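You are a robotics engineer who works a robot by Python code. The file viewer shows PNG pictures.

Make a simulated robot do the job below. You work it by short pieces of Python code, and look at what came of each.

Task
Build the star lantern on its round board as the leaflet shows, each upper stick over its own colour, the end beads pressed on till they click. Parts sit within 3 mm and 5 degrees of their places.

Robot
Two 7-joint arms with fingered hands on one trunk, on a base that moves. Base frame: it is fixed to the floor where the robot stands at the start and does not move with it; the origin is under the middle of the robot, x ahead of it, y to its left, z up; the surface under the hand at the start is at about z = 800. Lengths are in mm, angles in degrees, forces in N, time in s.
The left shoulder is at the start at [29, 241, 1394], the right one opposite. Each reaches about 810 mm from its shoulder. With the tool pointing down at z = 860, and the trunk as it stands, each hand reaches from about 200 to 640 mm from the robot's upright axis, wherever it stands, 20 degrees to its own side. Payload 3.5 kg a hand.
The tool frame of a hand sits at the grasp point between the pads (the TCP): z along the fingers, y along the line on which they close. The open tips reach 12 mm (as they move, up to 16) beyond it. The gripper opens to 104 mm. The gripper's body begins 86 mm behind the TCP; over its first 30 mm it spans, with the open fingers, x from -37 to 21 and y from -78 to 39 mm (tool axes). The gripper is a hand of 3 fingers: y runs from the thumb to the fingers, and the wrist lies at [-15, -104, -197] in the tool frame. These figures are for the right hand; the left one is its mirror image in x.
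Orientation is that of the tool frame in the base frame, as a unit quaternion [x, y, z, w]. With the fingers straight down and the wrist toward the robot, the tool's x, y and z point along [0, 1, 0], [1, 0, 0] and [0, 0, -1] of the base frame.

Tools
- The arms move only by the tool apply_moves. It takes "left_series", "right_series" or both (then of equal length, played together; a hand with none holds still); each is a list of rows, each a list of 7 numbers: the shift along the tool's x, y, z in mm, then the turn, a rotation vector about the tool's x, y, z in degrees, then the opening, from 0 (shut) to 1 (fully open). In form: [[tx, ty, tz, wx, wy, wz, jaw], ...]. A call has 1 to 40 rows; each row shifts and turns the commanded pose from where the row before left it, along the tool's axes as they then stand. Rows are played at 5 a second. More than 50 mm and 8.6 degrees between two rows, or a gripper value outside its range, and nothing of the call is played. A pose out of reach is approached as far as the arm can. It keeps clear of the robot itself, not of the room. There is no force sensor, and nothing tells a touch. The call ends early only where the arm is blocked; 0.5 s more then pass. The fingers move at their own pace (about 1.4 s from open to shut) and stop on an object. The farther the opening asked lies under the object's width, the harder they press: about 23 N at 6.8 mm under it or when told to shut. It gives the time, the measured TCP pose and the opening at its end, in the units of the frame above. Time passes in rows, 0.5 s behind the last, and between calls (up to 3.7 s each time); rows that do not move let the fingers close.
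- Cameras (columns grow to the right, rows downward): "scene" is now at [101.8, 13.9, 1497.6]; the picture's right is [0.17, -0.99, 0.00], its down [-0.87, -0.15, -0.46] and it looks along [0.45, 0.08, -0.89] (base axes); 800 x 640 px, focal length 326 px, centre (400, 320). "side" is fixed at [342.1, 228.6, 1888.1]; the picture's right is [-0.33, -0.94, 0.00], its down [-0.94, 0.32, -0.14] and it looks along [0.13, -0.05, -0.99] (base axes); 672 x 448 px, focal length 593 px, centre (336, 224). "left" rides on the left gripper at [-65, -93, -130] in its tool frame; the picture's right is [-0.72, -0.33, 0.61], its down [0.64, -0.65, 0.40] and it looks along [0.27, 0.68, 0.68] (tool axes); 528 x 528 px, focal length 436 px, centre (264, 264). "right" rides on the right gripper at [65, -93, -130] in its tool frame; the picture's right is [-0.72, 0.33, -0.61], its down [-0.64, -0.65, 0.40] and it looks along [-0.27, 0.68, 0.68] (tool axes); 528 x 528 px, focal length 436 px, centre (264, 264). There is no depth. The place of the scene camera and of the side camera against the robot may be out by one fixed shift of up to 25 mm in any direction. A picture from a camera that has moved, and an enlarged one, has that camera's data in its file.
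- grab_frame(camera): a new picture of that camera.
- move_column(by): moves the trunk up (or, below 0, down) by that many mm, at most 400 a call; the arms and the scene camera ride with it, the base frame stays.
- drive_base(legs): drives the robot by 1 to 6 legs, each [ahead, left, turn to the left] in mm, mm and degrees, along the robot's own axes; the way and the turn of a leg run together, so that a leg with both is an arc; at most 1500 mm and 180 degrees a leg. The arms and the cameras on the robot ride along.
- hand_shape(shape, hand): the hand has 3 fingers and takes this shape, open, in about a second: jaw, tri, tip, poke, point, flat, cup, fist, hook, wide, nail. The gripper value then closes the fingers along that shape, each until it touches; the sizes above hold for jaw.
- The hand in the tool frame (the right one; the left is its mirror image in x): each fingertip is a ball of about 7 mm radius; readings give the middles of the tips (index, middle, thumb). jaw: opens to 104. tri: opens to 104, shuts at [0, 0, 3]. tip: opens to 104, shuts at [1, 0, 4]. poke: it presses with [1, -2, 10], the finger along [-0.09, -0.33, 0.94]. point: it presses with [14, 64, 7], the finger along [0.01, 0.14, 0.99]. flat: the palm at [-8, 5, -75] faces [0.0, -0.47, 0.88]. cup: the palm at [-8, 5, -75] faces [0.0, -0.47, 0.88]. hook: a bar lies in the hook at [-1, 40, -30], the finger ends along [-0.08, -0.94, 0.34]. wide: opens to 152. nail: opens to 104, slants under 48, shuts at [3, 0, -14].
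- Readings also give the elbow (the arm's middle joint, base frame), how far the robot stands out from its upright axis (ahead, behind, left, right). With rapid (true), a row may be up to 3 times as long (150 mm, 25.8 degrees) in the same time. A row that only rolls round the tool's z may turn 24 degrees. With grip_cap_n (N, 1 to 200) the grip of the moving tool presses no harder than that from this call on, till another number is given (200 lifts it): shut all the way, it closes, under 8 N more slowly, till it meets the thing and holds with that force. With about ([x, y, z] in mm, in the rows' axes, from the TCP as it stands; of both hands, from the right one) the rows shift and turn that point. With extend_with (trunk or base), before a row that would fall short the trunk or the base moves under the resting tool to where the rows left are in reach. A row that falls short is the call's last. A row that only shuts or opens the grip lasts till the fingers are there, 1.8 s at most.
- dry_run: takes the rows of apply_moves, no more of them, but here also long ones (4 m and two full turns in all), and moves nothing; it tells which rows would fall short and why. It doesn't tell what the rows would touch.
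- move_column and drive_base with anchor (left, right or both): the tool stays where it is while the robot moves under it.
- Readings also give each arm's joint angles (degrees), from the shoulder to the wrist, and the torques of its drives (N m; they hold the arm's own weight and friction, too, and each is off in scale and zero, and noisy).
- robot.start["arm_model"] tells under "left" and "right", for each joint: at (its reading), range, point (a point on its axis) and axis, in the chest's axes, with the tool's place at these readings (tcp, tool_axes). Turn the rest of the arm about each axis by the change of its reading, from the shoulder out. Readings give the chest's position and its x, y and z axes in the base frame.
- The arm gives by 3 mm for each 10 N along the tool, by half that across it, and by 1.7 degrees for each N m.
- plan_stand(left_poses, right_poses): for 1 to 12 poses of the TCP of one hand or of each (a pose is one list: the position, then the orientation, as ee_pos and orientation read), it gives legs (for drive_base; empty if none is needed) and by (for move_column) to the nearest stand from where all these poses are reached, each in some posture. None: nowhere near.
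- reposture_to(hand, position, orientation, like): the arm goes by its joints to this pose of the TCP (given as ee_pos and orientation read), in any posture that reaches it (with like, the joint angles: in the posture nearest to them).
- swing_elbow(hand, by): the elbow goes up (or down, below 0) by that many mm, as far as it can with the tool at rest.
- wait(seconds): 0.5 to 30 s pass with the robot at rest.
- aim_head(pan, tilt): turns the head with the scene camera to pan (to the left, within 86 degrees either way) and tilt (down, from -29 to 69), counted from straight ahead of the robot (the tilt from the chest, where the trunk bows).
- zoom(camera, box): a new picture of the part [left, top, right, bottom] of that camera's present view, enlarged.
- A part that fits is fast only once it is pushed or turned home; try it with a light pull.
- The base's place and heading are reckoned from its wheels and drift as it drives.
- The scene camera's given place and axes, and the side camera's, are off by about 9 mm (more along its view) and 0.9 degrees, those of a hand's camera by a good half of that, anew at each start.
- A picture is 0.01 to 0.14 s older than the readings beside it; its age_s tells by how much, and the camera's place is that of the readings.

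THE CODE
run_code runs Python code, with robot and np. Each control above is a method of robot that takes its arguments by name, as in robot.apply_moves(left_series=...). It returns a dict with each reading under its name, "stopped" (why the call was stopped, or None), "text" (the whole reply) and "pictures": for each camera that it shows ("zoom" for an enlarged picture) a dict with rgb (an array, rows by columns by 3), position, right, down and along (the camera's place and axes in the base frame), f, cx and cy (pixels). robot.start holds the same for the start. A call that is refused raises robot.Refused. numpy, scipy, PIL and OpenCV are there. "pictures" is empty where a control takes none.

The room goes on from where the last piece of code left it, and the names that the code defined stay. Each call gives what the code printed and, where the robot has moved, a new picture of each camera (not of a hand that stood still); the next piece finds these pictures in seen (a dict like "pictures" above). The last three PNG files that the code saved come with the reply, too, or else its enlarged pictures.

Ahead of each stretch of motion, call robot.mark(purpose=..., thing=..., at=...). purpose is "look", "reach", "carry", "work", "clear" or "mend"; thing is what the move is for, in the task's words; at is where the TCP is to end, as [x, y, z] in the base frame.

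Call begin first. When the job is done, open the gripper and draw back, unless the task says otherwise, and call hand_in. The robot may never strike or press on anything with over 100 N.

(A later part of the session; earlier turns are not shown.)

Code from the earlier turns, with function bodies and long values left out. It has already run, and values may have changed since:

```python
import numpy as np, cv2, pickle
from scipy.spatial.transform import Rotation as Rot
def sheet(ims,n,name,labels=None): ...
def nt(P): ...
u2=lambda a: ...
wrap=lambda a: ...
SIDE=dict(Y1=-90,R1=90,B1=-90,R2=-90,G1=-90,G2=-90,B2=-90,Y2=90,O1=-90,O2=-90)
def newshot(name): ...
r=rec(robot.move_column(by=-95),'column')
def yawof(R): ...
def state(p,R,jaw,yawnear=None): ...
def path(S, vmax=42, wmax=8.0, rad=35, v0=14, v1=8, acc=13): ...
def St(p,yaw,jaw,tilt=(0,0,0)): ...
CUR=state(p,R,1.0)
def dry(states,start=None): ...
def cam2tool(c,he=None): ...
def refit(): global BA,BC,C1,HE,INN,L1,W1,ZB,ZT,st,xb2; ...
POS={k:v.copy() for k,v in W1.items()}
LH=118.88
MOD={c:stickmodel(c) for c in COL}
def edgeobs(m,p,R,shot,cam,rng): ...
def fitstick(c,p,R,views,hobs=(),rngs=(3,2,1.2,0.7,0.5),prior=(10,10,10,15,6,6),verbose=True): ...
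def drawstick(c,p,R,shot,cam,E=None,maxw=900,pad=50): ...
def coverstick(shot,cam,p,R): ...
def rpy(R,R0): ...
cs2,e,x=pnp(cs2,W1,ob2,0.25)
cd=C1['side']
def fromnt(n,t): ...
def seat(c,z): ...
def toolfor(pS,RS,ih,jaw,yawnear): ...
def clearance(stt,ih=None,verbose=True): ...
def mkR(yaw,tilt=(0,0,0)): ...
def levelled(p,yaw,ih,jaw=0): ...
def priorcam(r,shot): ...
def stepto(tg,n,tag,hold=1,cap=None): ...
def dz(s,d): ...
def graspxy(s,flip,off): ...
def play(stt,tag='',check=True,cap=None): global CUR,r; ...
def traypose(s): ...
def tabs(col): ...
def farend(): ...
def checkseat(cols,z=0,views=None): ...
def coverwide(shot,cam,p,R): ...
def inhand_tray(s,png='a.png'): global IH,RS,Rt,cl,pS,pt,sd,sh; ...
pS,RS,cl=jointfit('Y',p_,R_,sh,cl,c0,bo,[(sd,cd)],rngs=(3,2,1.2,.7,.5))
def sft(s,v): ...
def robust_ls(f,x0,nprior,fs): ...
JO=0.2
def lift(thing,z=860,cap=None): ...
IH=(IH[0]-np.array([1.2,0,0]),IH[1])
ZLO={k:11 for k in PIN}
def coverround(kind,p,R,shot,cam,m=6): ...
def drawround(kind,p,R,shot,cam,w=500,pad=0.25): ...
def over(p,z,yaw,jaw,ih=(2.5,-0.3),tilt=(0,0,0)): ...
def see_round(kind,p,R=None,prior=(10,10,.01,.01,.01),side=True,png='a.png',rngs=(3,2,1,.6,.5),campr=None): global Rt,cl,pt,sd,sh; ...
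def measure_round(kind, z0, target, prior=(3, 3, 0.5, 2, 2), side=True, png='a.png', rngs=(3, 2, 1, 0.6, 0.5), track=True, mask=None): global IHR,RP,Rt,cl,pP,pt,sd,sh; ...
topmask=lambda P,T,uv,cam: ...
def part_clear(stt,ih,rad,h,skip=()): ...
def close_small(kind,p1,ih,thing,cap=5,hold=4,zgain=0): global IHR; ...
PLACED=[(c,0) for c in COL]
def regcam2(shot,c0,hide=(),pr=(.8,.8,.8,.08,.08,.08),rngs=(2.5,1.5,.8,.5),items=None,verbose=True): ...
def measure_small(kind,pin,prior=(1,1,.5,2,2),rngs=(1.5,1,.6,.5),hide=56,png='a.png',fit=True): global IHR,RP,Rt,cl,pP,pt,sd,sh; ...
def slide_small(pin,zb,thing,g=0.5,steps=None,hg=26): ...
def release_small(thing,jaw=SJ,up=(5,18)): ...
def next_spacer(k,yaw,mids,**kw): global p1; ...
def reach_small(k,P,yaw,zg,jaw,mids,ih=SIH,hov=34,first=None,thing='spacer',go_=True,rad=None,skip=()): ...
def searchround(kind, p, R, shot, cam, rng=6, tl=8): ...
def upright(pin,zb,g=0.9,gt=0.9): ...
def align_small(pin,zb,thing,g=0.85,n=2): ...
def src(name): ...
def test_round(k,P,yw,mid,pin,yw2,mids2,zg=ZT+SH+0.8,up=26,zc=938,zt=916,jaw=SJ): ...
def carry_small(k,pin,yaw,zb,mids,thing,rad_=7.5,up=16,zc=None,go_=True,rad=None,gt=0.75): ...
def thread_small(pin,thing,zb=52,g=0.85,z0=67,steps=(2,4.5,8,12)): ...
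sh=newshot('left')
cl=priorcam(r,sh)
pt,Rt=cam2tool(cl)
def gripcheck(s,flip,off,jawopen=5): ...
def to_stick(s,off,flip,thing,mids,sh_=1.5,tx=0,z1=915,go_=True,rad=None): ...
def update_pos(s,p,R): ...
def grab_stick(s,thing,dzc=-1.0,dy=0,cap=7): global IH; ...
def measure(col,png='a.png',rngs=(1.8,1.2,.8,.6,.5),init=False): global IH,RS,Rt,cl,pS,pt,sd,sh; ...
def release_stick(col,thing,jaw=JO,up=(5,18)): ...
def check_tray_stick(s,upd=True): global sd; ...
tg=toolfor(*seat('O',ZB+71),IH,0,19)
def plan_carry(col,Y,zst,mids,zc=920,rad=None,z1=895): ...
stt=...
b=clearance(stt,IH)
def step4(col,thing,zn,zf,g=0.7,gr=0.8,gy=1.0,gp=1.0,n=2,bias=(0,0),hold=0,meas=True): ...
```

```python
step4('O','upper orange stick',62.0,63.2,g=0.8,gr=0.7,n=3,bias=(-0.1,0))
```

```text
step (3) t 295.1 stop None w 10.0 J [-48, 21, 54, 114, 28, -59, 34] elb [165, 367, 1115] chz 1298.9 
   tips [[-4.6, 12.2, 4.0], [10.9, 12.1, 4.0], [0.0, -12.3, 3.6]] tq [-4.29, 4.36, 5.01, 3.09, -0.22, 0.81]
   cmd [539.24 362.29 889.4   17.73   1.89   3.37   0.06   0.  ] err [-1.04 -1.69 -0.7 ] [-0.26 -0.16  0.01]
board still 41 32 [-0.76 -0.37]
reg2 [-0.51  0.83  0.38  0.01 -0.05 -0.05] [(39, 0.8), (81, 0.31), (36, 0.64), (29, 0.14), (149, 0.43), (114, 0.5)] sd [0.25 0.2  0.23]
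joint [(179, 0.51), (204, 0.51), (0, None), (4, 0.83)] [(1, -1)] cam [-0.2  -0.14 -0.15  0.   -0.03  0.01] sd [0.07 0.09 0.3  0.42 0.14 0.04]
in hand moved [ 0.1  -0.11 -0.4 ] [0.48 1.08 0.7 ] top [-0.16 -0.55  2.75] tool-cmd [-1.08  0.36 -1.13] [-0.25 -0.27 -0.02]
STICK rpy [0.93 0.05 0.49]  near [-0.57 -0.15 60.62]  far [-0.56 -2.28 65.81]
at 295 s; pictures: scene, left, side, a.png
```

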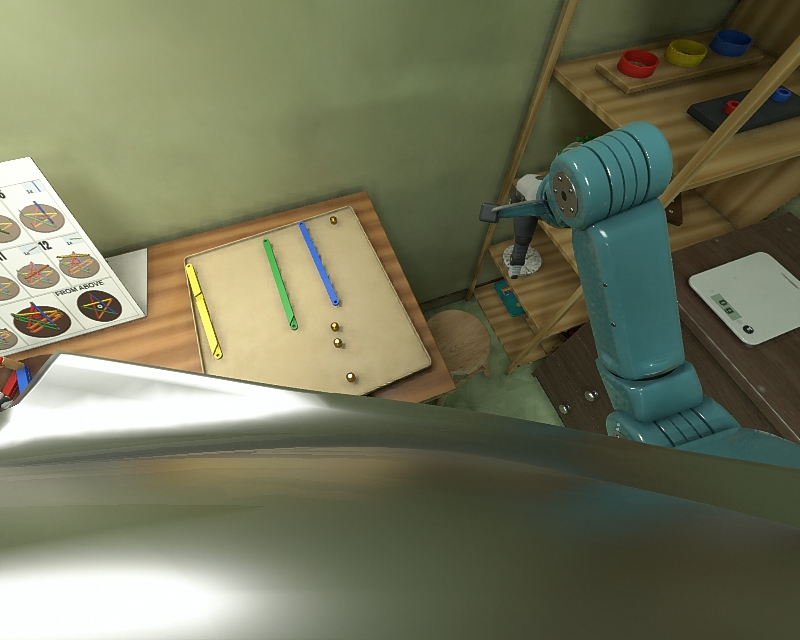

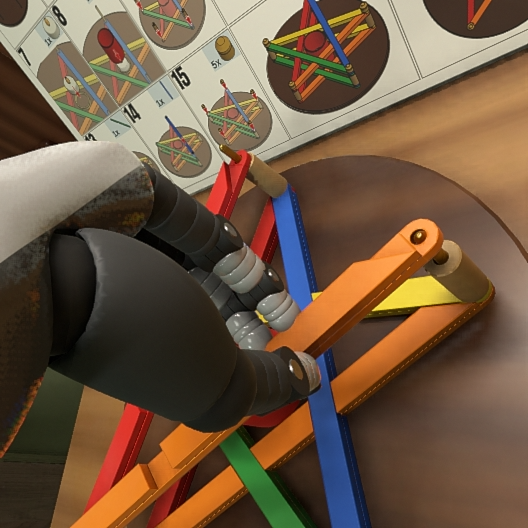

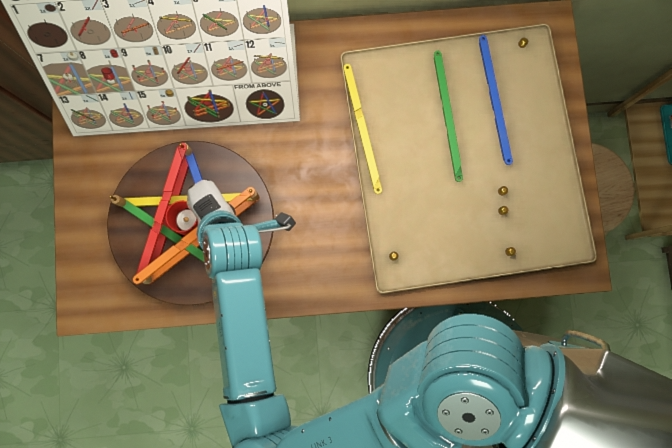

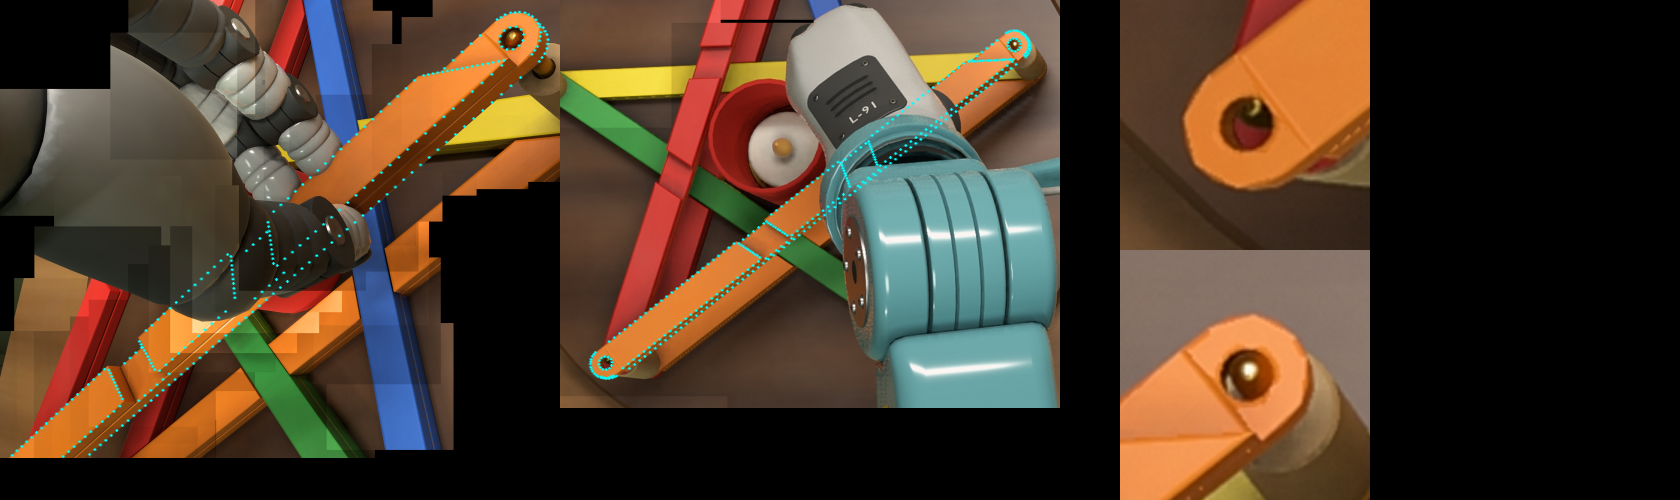

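```python
step4('O','upper orange stick',60.0,64.8,g=0.8,gr=0.0,gy=1.25,n=2,bias=(0,0))
```

```text
step (2) t 295.7 stop None w 10.0 J [-48, 21, 54, 114, 28, -59, 34] elb [163, 368, 1114] chz 1298.9 
   tips [[-4.6, 12.2, 4.0], [10.9, 12.1, 4.0], [0.0, -12.3, 3.6]] tq [-3.23, 4.58, 4.75, 2.99, -0.25, 0.82]
   cmd [539.92 362.05 888.67  17.1    1.89   3.27   0.05   0.  ] err [-0.32 -0.85 -1.87] [-0.21 -0.24 -0.13]
board still 39 41 [-0.69  0.06]
reg2 [-0.35  0.74  0.02 -0.01 -0.07 -0.02] [(34, 0.43), (72, 0.3), (39, 0.64), (28, 0.17), (150, 0.45), (116, 0.51)] sd [0.24 0.19 0.23]
joint [(166, 0.36), (204, 0.47), (0, None)] [] cam [-0.29 -0.45  0.26  0.06 -0.02  0.03] sd [0.07 0.1  0.34 0.4  0.13 0.04]
in hand moved [ 0.16 -0.9  -0.84] [-0.2  -0.59 -0.07] top [-0.12 -1.51  1.34] tool-cmd [ 0.17 -0.14 -1.64] [-0.31 -0.18 -0.11]
STICK rpy [ 0.8  -0.55 -0.11]  near [ 0.59 -0.16 61.49]  far [ 0.56  0.26 64.2 ]
at 296 s; pictures: scene, side, a.png
```

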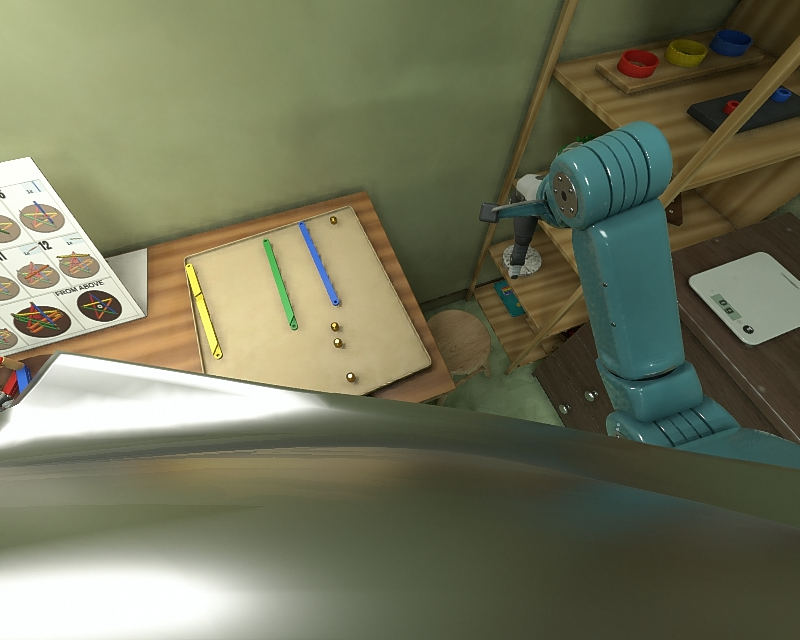

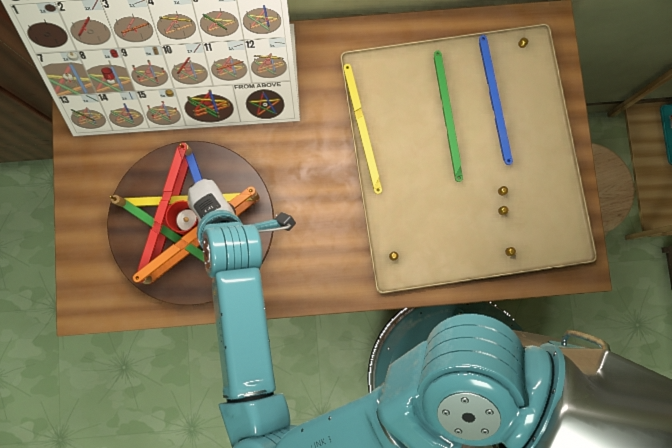

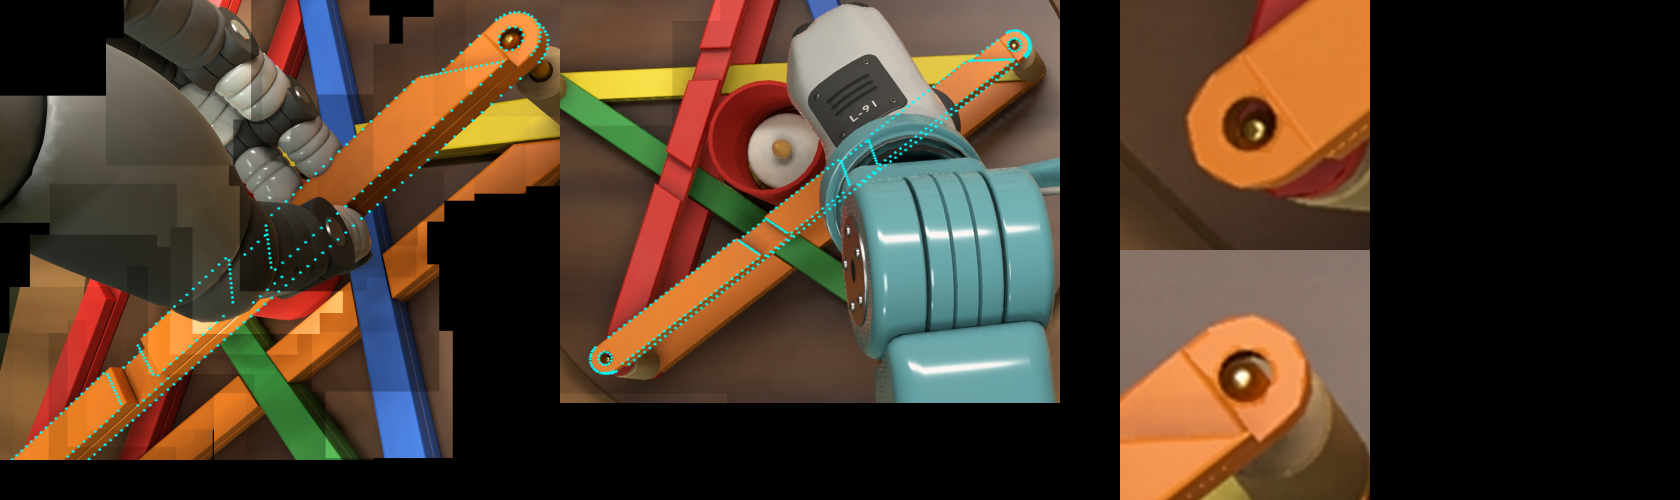

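```python
step4('O','upper orange stick',53.5,57.5,g=0.7,gr=0.5,gy=0.5,n=3,bias=(-0.1,0))
```

```text
step (3) t 296.6 stop None w 10.0 J [-47, 21, 53, 112, 28, -59, 34] elb [167, 366, 1113] chz 1298.9 
   tips [[-4.6, 12.2, 4.0], [10.6, 12.3, 2.9], [0.0, -12.3, 3.6]] tq [-3.18, 3.95, 4.98, 3.08, -0.32, 0.95]
   cmd [539.89 362.49 881.02  17.17   2.3    3.57   0.07   0.  ] err [-0.29 -0.89 -0.92] [-0.29 -0.07  0.01]
board still 46 32 [-0.83 -0.61]
reg2 [ 0.26  0.48  0.37  0.    0.   -0.08] [(41, 0.68), (66, 0.29), (41, 0.59), (29, 0.14), (139, 0.46), (123, 0.49)] sd [0.26 0.21 0.22]
joint [(182, 0.48), (199, 0.57), (0, None)] [] cam [-0.34 -0.22 -0.05  0.01 -0.04  0.01] sd [0.07 0.1  0.31 0.41 0.15 0.05]
in hand moved [0.15 0.78 0.56] [0.16 0.79 0.04] top [-0.15 -0.68  2.65] tool-cmd [ 0.22 -0.39 -0.96] [-0.39 -0.07 -0.05]
STICK rpy [ 0.64  0.66 -0.09]  near [ 0.17  0.69 51.84]  far [ 0.24  0.98 59.59]
at 297 s; pictures: scene, left, side, a.png
```

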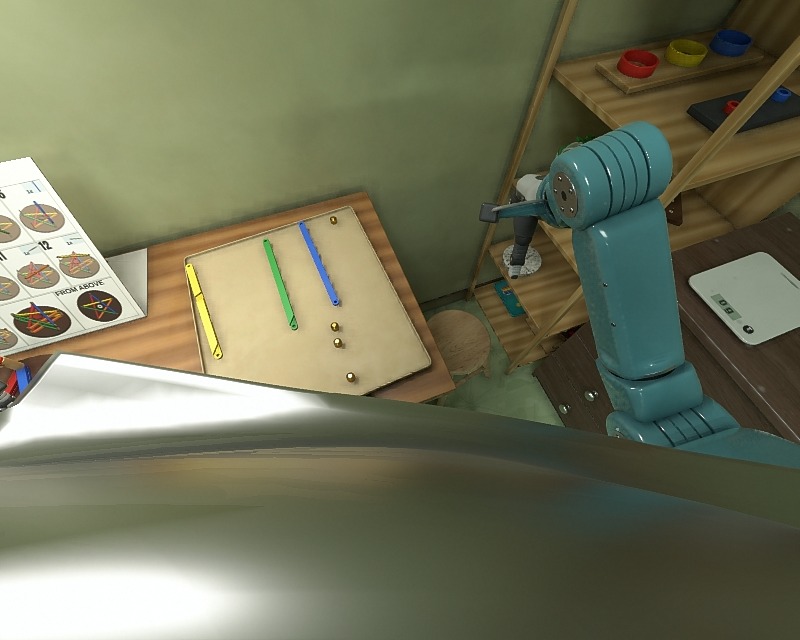

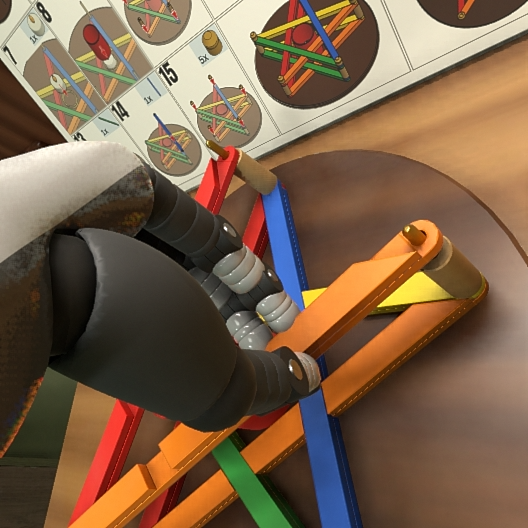

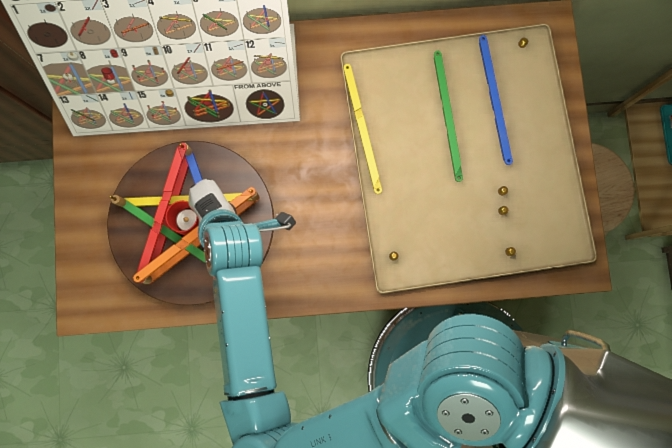

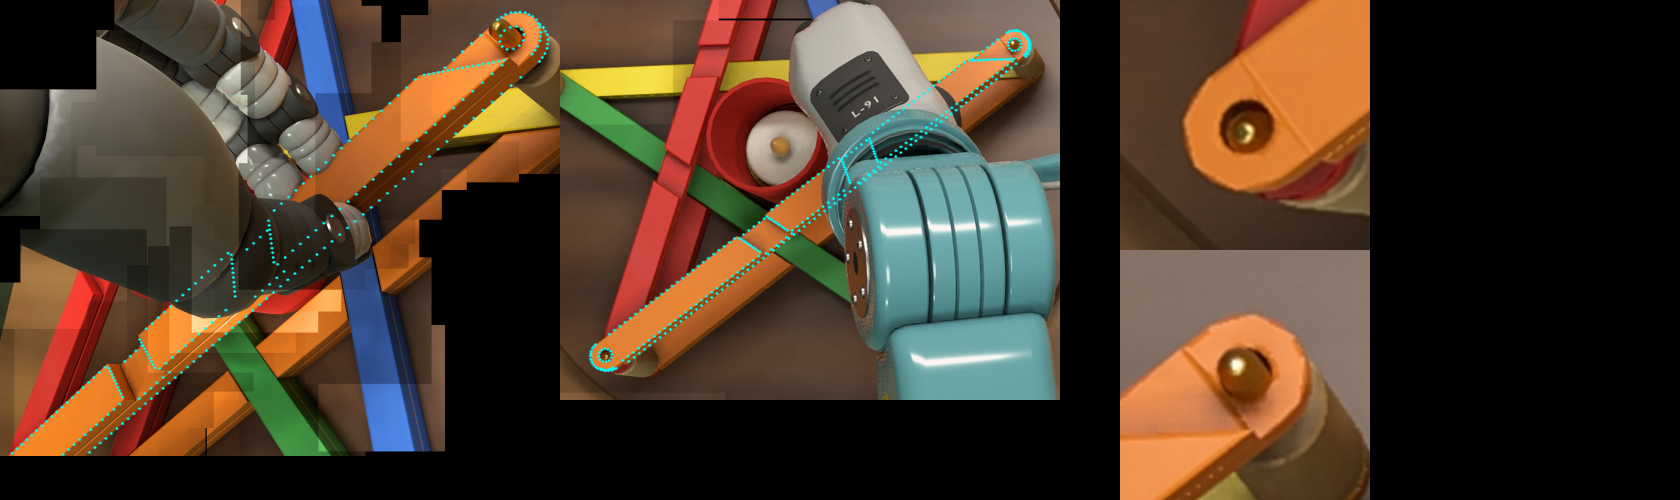

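```python
step4('O','upper orange stick',49.5,55.5,g=0.9,gr=0.0,gy=1.6,gp=0.6,n=3,bias=(0.1,-0.1))
```

```text
step (3) t 297.5 stop None w 10.0 J [-47, 21, 53, 112, 28, -58, 33] elb [170, 366, 1112] chz 1298.9 
   tips [[-4.6, 12.2, 4.0], [10.9, 12.1, 3.2], [0.0, -12.3, 3.6]] tq [-3.32, 4.42, 4.95, 3.06, -0.27, 0.84]
   cmd [539.1  362.37 878.21  17.3    2.29   3.32   0.07   0.  ] err [ 0.1  -0.57 -0.51] [-0.05 -0.27  0.15]
board still 59 65 [ 0.03 -0.01]
reg2 [-0.47  0.13  0.79  0.   -0.02 -0.07] [(41, 0.48), (64, 0.33), (38, 0.58), (24, 0.15), (136, 0.47), (128, 0.49)] sd [0.26 0.21 0.22]
joint [(181, 0.5), (198, 0.52), (0, None)] [] cam [-0.23 -0.15 -0.16  0.01 -0.03  0.02] sd [0.07 0.1  0.31 0.42 0.15 0.05]
in hand moved [-0.24  0.25  1.04] [ 0.27 -0.95 -0.04] top [-0.2  -0.57  2.78] tool-cmd [ 0.71 -0.35 -0.44] [ 0.04 -0.19  0.1 ]
STICK rpy [ 0.47 -0.66 -0.11]  near [ 0.41  0.4  50.89]  far [ 0.37  0.84 53.14]
at 298 s; pictures: scene, side, a.png
```

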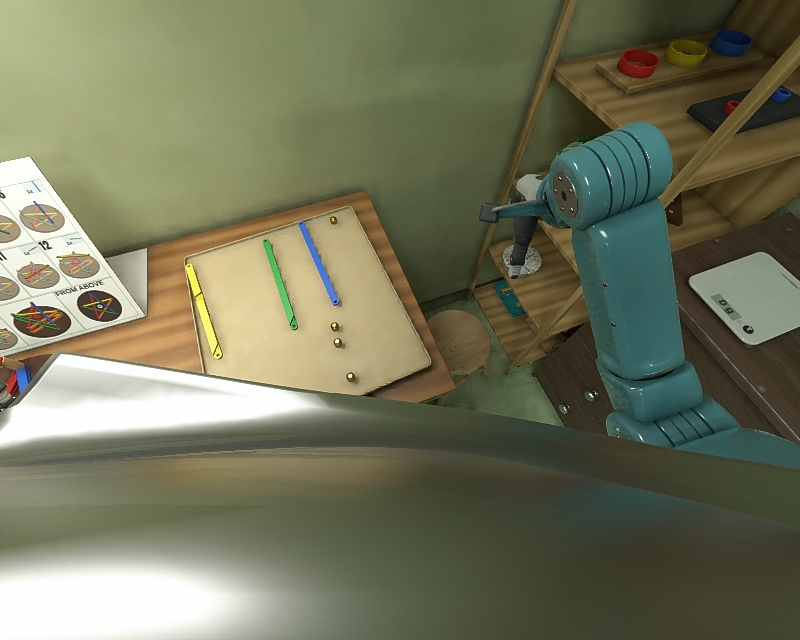

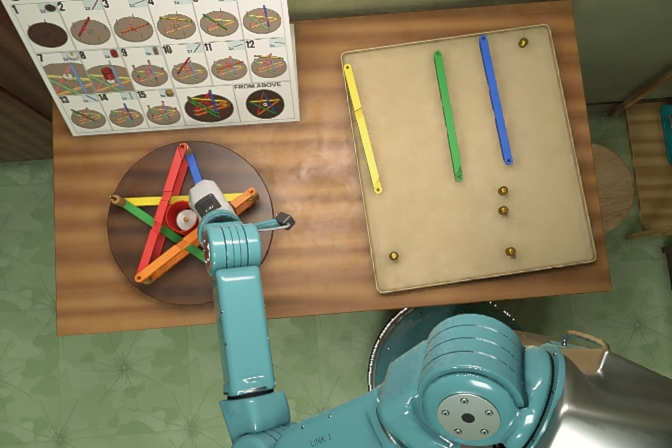

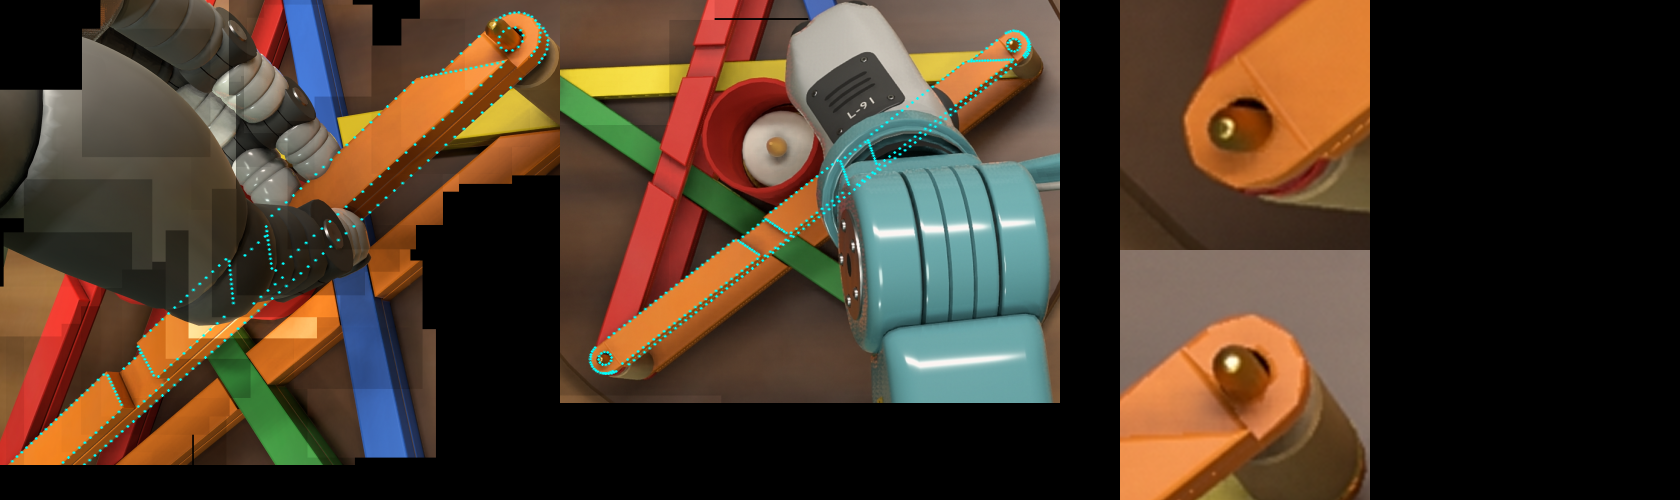

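```python
step4('O','upper orange stick',44.8,49.8,g=0.7,gr=0.0,gy=0.8,gp=0.7,n=3,bias=(0.0,0.0))
```

```text
step (3) t 298.4 stop None w 10.0 J [-47, 21, 52, 111, 27, -58, 34] elb [170, 367, 1109] chz 1299.0 
   tips [[-4.6, 12.2, 4.0], [11.3, 12.5, 3.2], [0.0, -12.3, 3.6]] tq [-4.32, 3.86, 4.14, 2.4, -0.16, 0.32]
   cmd [538.7  362.43 872.86  17.41   2.3    3.79   0.08   0.  ] err [ 0.6  -1.23  0.24] [-0.16 -0.1  -0.01]
board still 63 65 [-0.12  0.03]
reg2 [ 0.15  1.05  1.08  0.03 -0.02 -0.05] [(37, 0.25), (65, 0.35), (42, 0.47), (23, 0.11), (133, 0.45), (135, 0.16)] sd [0.24 0.19 0.21]
joint [(176, 0.42), (200, 0.6), (0, None)] [] cam [-0.38 -0.32  0.03  0.03 -0.04  0.03] sd [0.07 0.1  0.31 0.41 0.15 0.05]
in hand moved [ 0.01  0.17 -0.57] [ 0.09 -0.12 -0.26] top [-0.16 -0.67  2.11] tool-cmd [ 0.41  0.47 -0.38] [-0.1  -0.08 -0.05]
STICK rpy [ 0.71 -0.21 -0.15]  near [-0.74 -0.05 45.76]  far [-0.76  0.51 49.9 ]
at 298 s; pictures: scene, left, side, a.png
```

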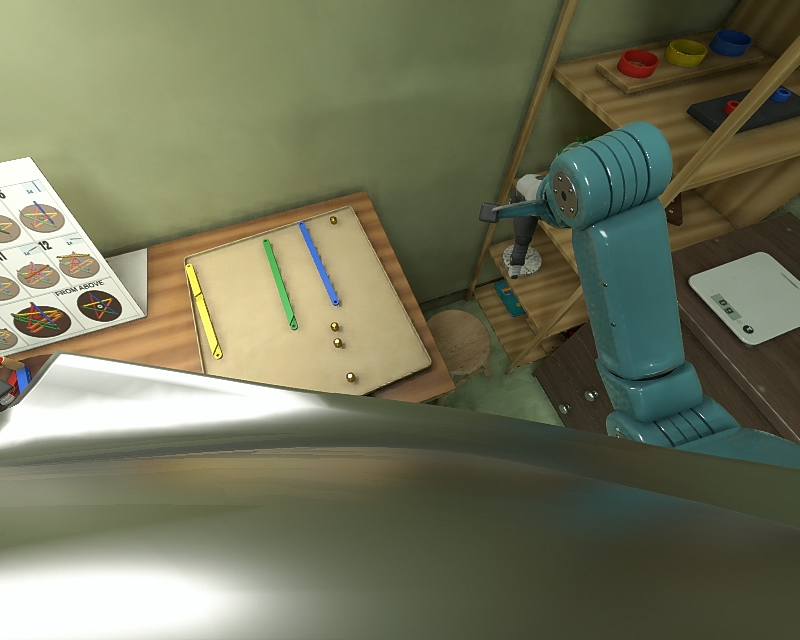

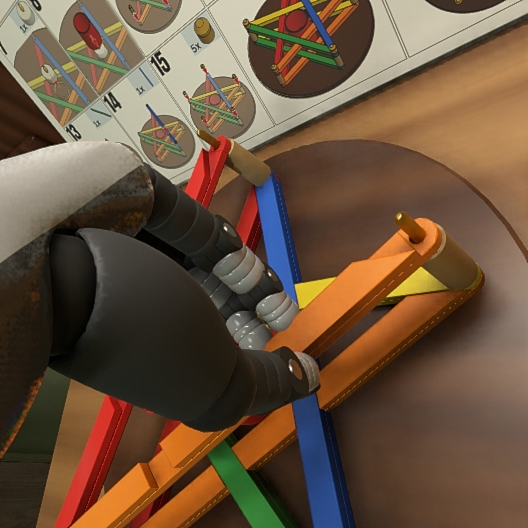

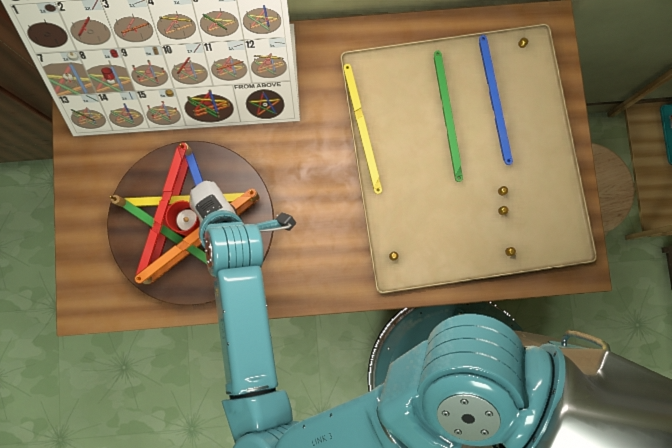

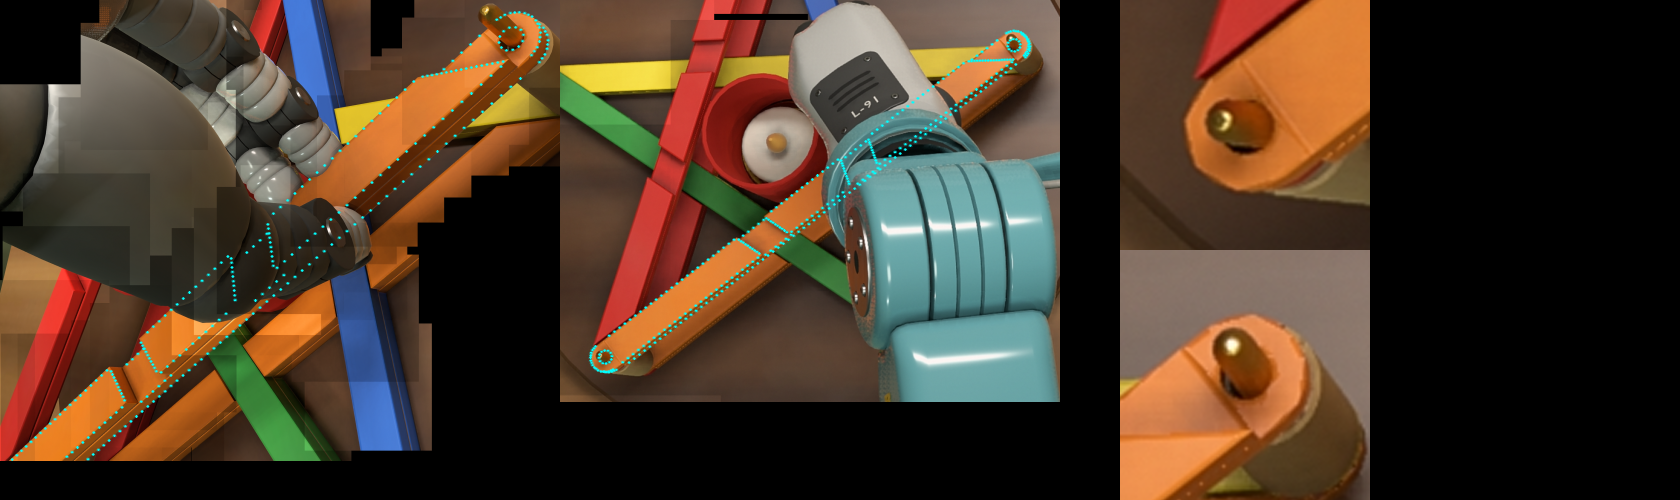

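```python
sd=newshot('side'); p0,R0=traypose('Y1'); coverwide(sd,cd,p0,R0)
from PIL import Image
# rectified top view round the yellow stick
def rect(shot,cam,p0,R0,xr,yr,z,s=4):
    xs=np.arange(xr[0],xr[1],1/s); ys=np.arange(yr[1],yr[0],-1/s); X,Y=np.meshgrid(xs,ys)
    P=p0+np.stack([X,Y,np.full_like(X,z)],-1).reshape(-1,3)@R0.T; U=cam.proj(P).reshape(*X.shape,2).astype(np.float32)
    lo,hi=U.reshape(-1,2).min(0),U.reshape(-1,2).max(0); shot.fill(robot,(lo[0],lo[1],hi[0],hi[1]))
    import cv2
    return cv2.remap(shot.img,U[...,0]-.5,U[...,1]-.5,cv2.INTER_LINEAR)
im=rect(sd,cd,p0,R0,(-140,140),(-50,50),8,s=5).copy()
import cv2
for x in range(-120,121,20): cv2.line(im,(int((x+140)*5),0),(int((x+140)*5),12),(0,255,255),1); cv2.putText(im,str(x),(int((x+140)*5)-12,26),0,.4,(0,255,255),1)
for y in range(-40,41,10): cv2.line(im,(0,int((50-y)*5)),(12,int((50-y)*5)),(0,255,255),1); cv2.putText(im,str(y),(14,int((50-y)*5)+4),0,.4,(0,255,255),1)
Image.fromarray(im).save('a.png'); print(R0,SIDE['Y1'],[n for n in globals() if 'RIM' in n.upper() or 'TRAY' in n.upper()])
```

```text
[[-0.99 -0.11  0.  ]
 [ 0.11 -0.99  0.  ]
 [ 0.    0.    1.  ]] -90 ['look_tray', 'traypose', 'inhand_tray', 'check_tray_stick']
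at 298 s; pictures: a.png
```

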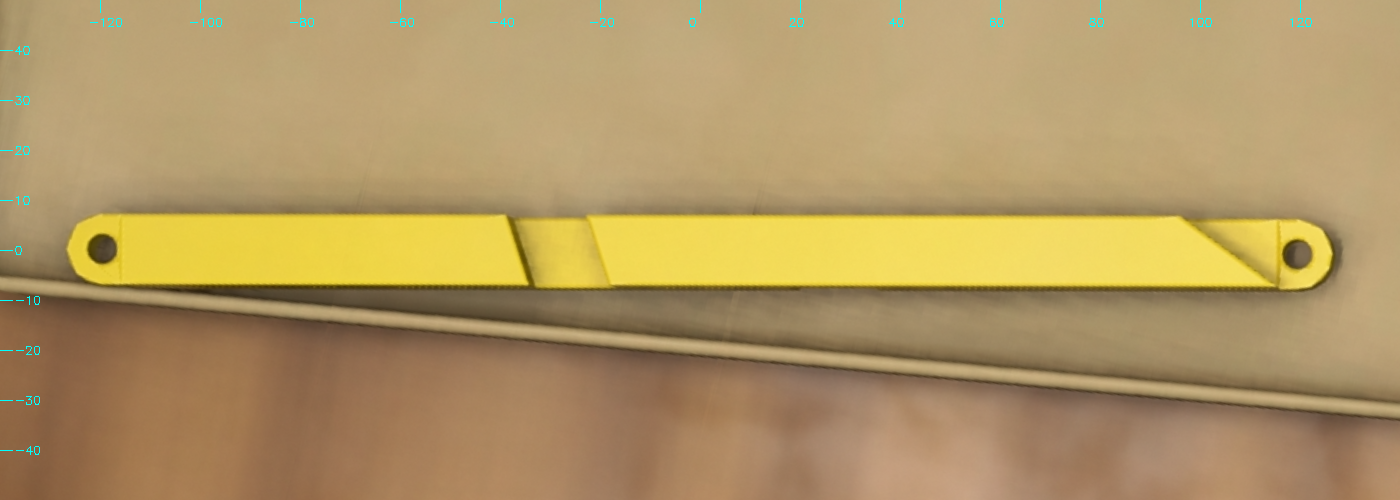

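```python
sc=newshot('scene'); print(cs2.pos,R0.T@(cs2.pos-p0),R0.T@(cd.pos-p0), sc.cam.pos if hasattr(sc,'cam') else None)
ims=[]
for shot,cam in ((sd,cd),(sc,cs2)):
    im=rect(shot,cam,p0,R0,(20,130),(-40,15),10,s=10).copy()
    for y in range(-40,15,5): cv2.line(im,(0,int((15-y)*10)),(14,int((15-y)*10)),(0,255,255),1); cv2.putText(im,str(y),(16,int((15-y)*10)+4),0,.4,(0,255,255),1)
    for x in range(20,130,10): cv2.putText(im,str(x),(int((x-20)*10)-8,12),0,.4,(0,255,255),1)
    ims.append(im)
Image.fromarray(np.concatenate(ims,0)).save('a.png')
```

```text
[ 107.37  -63.88 1394.24] [490.44 193.46 590.29] [ 297.3  -124.55 1067.77] [ 117.4  -82.5 1401.1]
at 298 s; pictures: a.png
```

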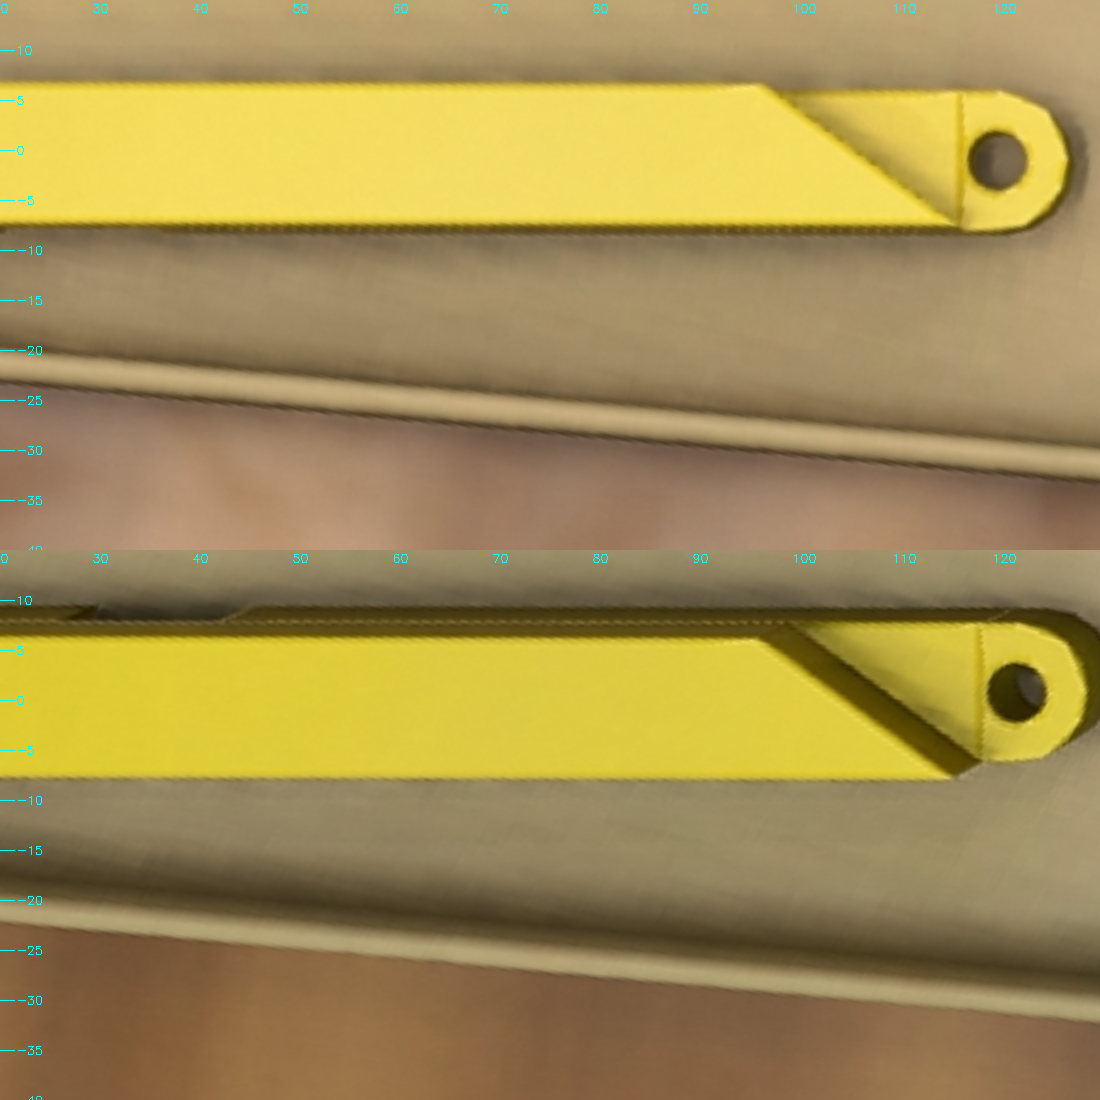

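```python
DYAW=0
def toward(s,off,flip,sh_=1.5,tx=-3,h=25):
    g,yaw,a=graspxy(s,flip,off); return St(np.r_[g+sh_*u2(yaw),ZT+h],yaw+DYAW,JO,(tx,0,0))
gripcheck('Y1',1,-64)
release_stick('O','upper orange stick'); ZLO['BL']=56; ZLO['R']=52
DYAW=-2.2
for mids in ([(560,220,915,55)],[(600,200,915,55)]):
    stt=to_stick('Y1',-64,1,'upper yellow stick',mids,sh_=-2.4,go_=False)
    a=stt[-1]; ext=[dz(a,-12),dz(a,10),dz(a,35)]; print(dry(list(stt)+ext))
```

```text
Y1 1 -64 pick yaw 84 place yaw -17 stick centre in tool x -64 {'idx': (58, 'R', 19.7), 'mid': (75, 'R', 35.9), 'th': (64, 'R', 14.9)} margins 13 41
let go (3) t 300.3 stop None w 20.7 J [-48, 21, 54, 114, 28, -60, 34] elb [168, 370, 1118] chz 1298.9 
   tips [[-5.3, 17.7, 4.7], [11.9, 18.2, 4.2], [0.2, -18.3, 3.5]] tq [-4.01, 4.5, 5.18, 2.98, -0.2, 0.68]
   cmd [538.7  362.43 890.86  17.41   2.3    3.79   0.08   0.2 ] err [-1.8  -1.13 -2.56] [ 0.   -0.07 -0.  ]
{'R': 22} 12 every row is in reach [552.09  79.54 828.95  81.54   0.     0.     0.     0.2 ]
every row is in reach

{'R': 21} 12 every row is in reach [552.09  79.54 828.95  81.54   0.     0.     0.     0.2 ]
every row is in reach
at 300 s; pictures: scene, left, side
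```

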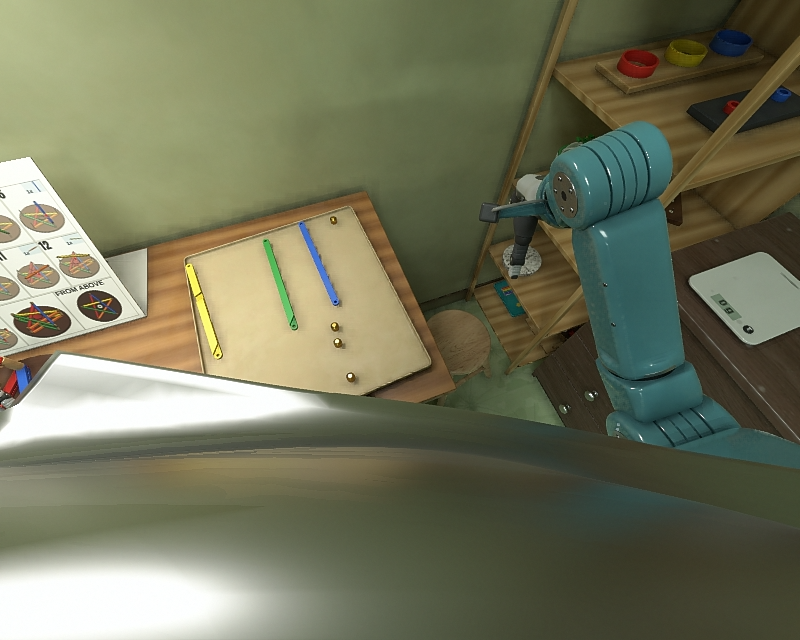

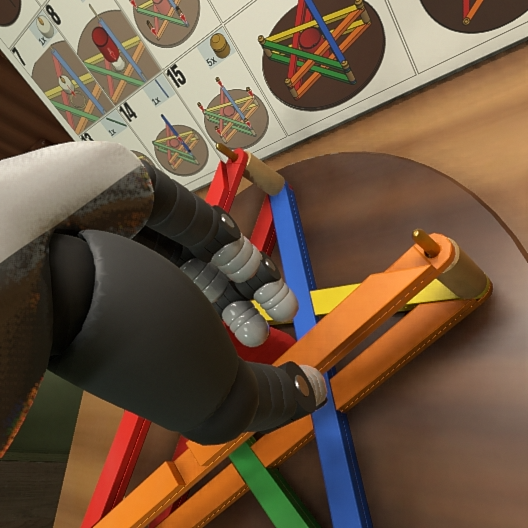

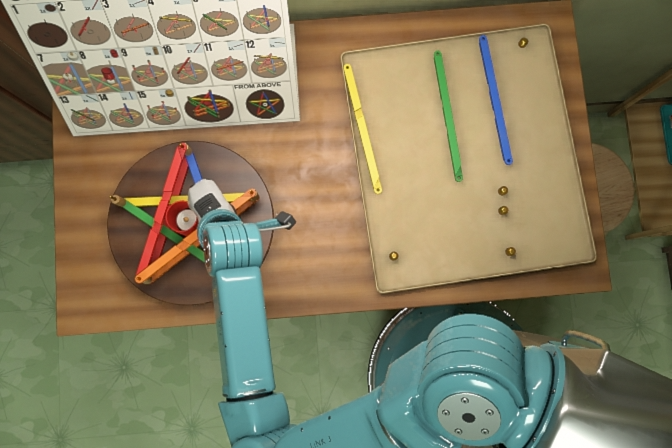

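```python
to_stick('Y1',-64,1,'upper yellow stick',[(560,220,915,55)],sh_=-2.4)
ims=check_tray_stick('Y1'); sheet(ims,2,'a.png')
for c,z in PLACED[5:]: coverstick(sd,cd,*seat(c,ZB+z))
checkseat('RO',45)
```

```text
{'R': 22} 12 every row is in reach [552.09  79.54 828.95  81.54   0.     0.     0.     0.2 ]
toY1 (12) t 303.1 stop None w 20.8 J [8, 3, 16, 95, -35, -111, 100] elb [277, 113, 1004] chz 1301.8 
   tips [[-5.3, 17.7, 4.7], [11.9, 18.2, 4.2], [0.2, -18.3, 3.5]] tq [4.63, 2.57, 0.34, 4.23, -0.51, 0.1]
   cmd [552.09  79.54 828.95  81.54   0.     0.     0.     0.2 ] err [-0.09 -0.84 -1.55] [ 0.22 -0.13 -0.09]
Traceback (most recent call last):
  File "code231", line 1, in <module>
    to_stick('Y1',-64,1,'upper yellow stick',[(560,220,915,55)],sh_=-2.4)
    ~~~~~~~~^^^^^^^^^^^^^^^^^^^^^^^^^^^^^^^^^^^^^^^^^^^^^^^^^^^^^^^^^^^^^
  File "code202", line 10, in to_stick
    robot.mark(purpose="reach",thing=thing,at=list(tg[:3])); play(stt,'to'+s); look_tray()
                                                                               ~~~~~~~~~^^
  File "code49", line 28, in look_tray
    cl,e,x=pnp(c0,POS,ob,0.6,pr=(1,1,1,.1,.1,.1)); bad=[k for k,v in e.items() if np.abs(v).max()>3]
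           ~~~^^^^^^^^^^^^^^^^^^^^^^^^^^^^^^^^^^^
ValueError: operands could not be broadcast together with shapes (0,) (3,)
at 303 s; pictures: scene, left, side, 5477_zoom.png, 5478_zoom.png
```

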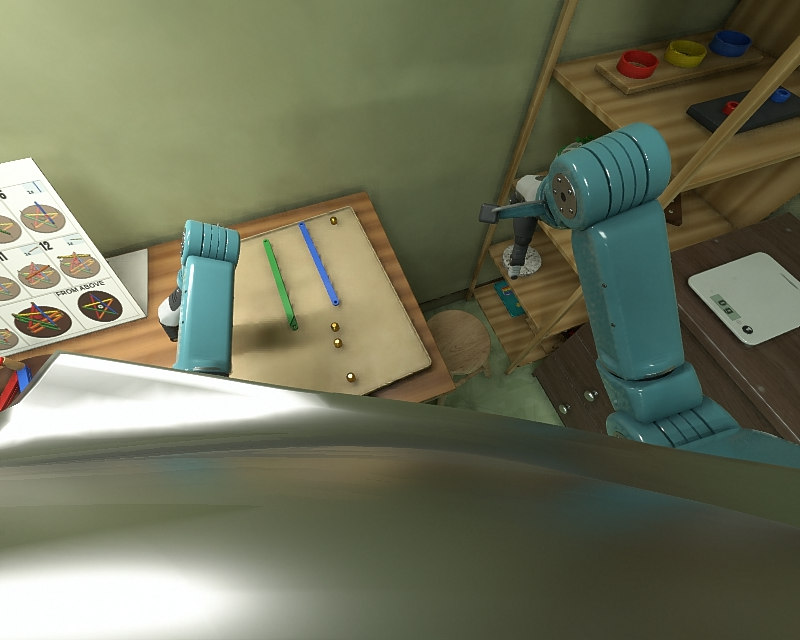

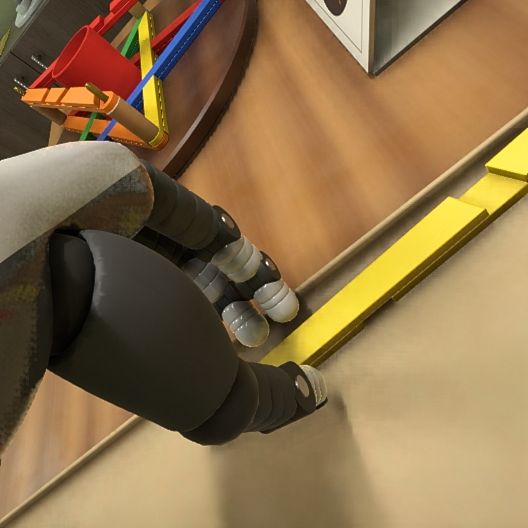

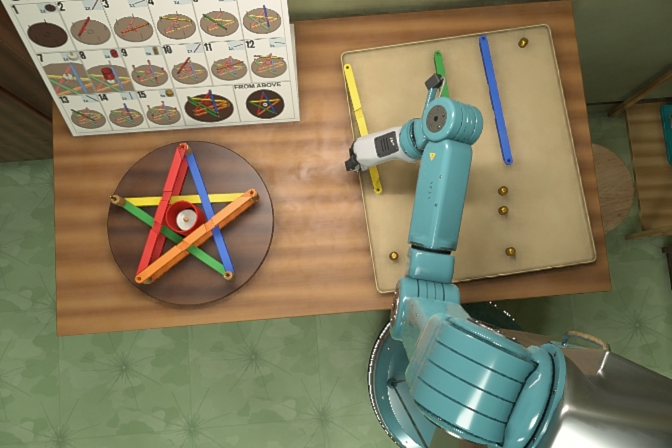

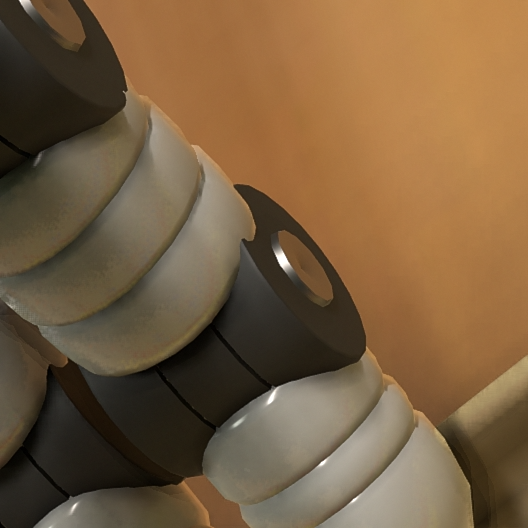

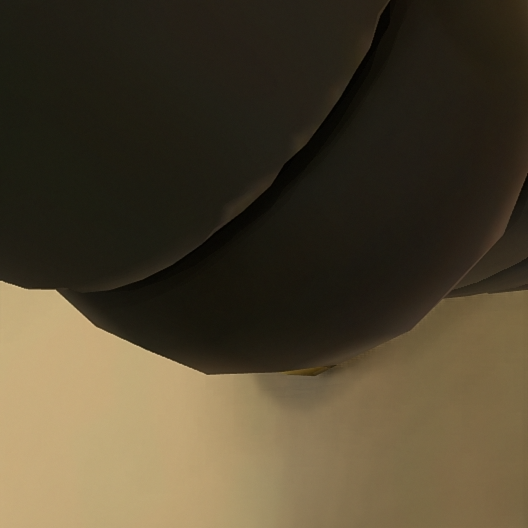

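```python
def look_stick(s,png='a.png',refit=True):
    global sh,sd,cl,pt,Rt
    p0,R0=traypose(s); col=s[0]; sh=newshot('left'); c0=priorcam(r,sh); sd=newshot('side'); coverstick(sh,c0,p0,R0); coverstick(sd,cd,p0,R0)
    if refit:
        p1_,R1_,E=fitstick(col,p0,R0,[(sd,cd)],rngs=(2.5,1.5,1,.6,.5),prior=(3,3,.02,.02,.02,1),verbose=False); print(s,'moved',R0.T@(p1_-p0),rpy(R1_,R0),len(E[0][0]))
        if np.linalg.norm(p1_-p0)>0.5 or abs(rpy(R1_,R0)[2])>0.25: update_pos(s,p1_,R1_); p0,R0=traypose(s)
    c=c0; pr=np.array([1,1,1,.08,.08,.08]); x=np.zeros(6)
    for rng in (2.5,1.5,.8,.5,.4):
        idx,uv,nv,sg=edgeobs(MOD[col],p0,R0,sh,c,rng); P=p0+MOD[col]['P'][idx]@R0.T
        so=robust_ls(lambda y:np.r_[((c0.moved(y).proj(P)-uv)*nv).sum(1)/sg/2,y/pr],x,6,max(.7,1.4*rng)); x=so.x; c=c0.moved(x)
    cl=c; pt,Rt=cam2tool(cl); print('cam',x.round(2),len(idx),np.median(np.abs(so.fun)).round(2),'tool-cmd',pt-CUR[:3],'TCP in stick',R0.T@(pt-p0),'yaw',wrap(yawof(Rt)-graspxy(s,0,0)[1]))
    sheet([drawstick(col,p0,R0,sh,cl,maxw=700),drawstick(col,p0,R0,sd,cd,maxw=500)],2,png)
look_stick('Y1')
for c,z in PLACED[5:]: coverstick(sd,cd,*seat(c,ZB+z))
checkseat('RO',45)
```

```text
Y1 moved [-0.01  0.05  0.  ] [-0.    0.   -0.13] 258
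cam [ 0.61 -0.52  2.69 -0.03 -0.01 -0.13] 122 0.33 tool-cmd [ 0.45  0.67 -3.88] TCP in stick [63.63  1.69 21.12] yaw 177.8429116335995
R 252 [array([ 0.3 , -0.11,  0.02]), array([ 0.3 , -0.93,  0.01])]
O 273 [array([-0.67,  0.15,  0.05]), array([-0.67, -0.12,  0.01])]
at 303 s; pictures: a.png
```

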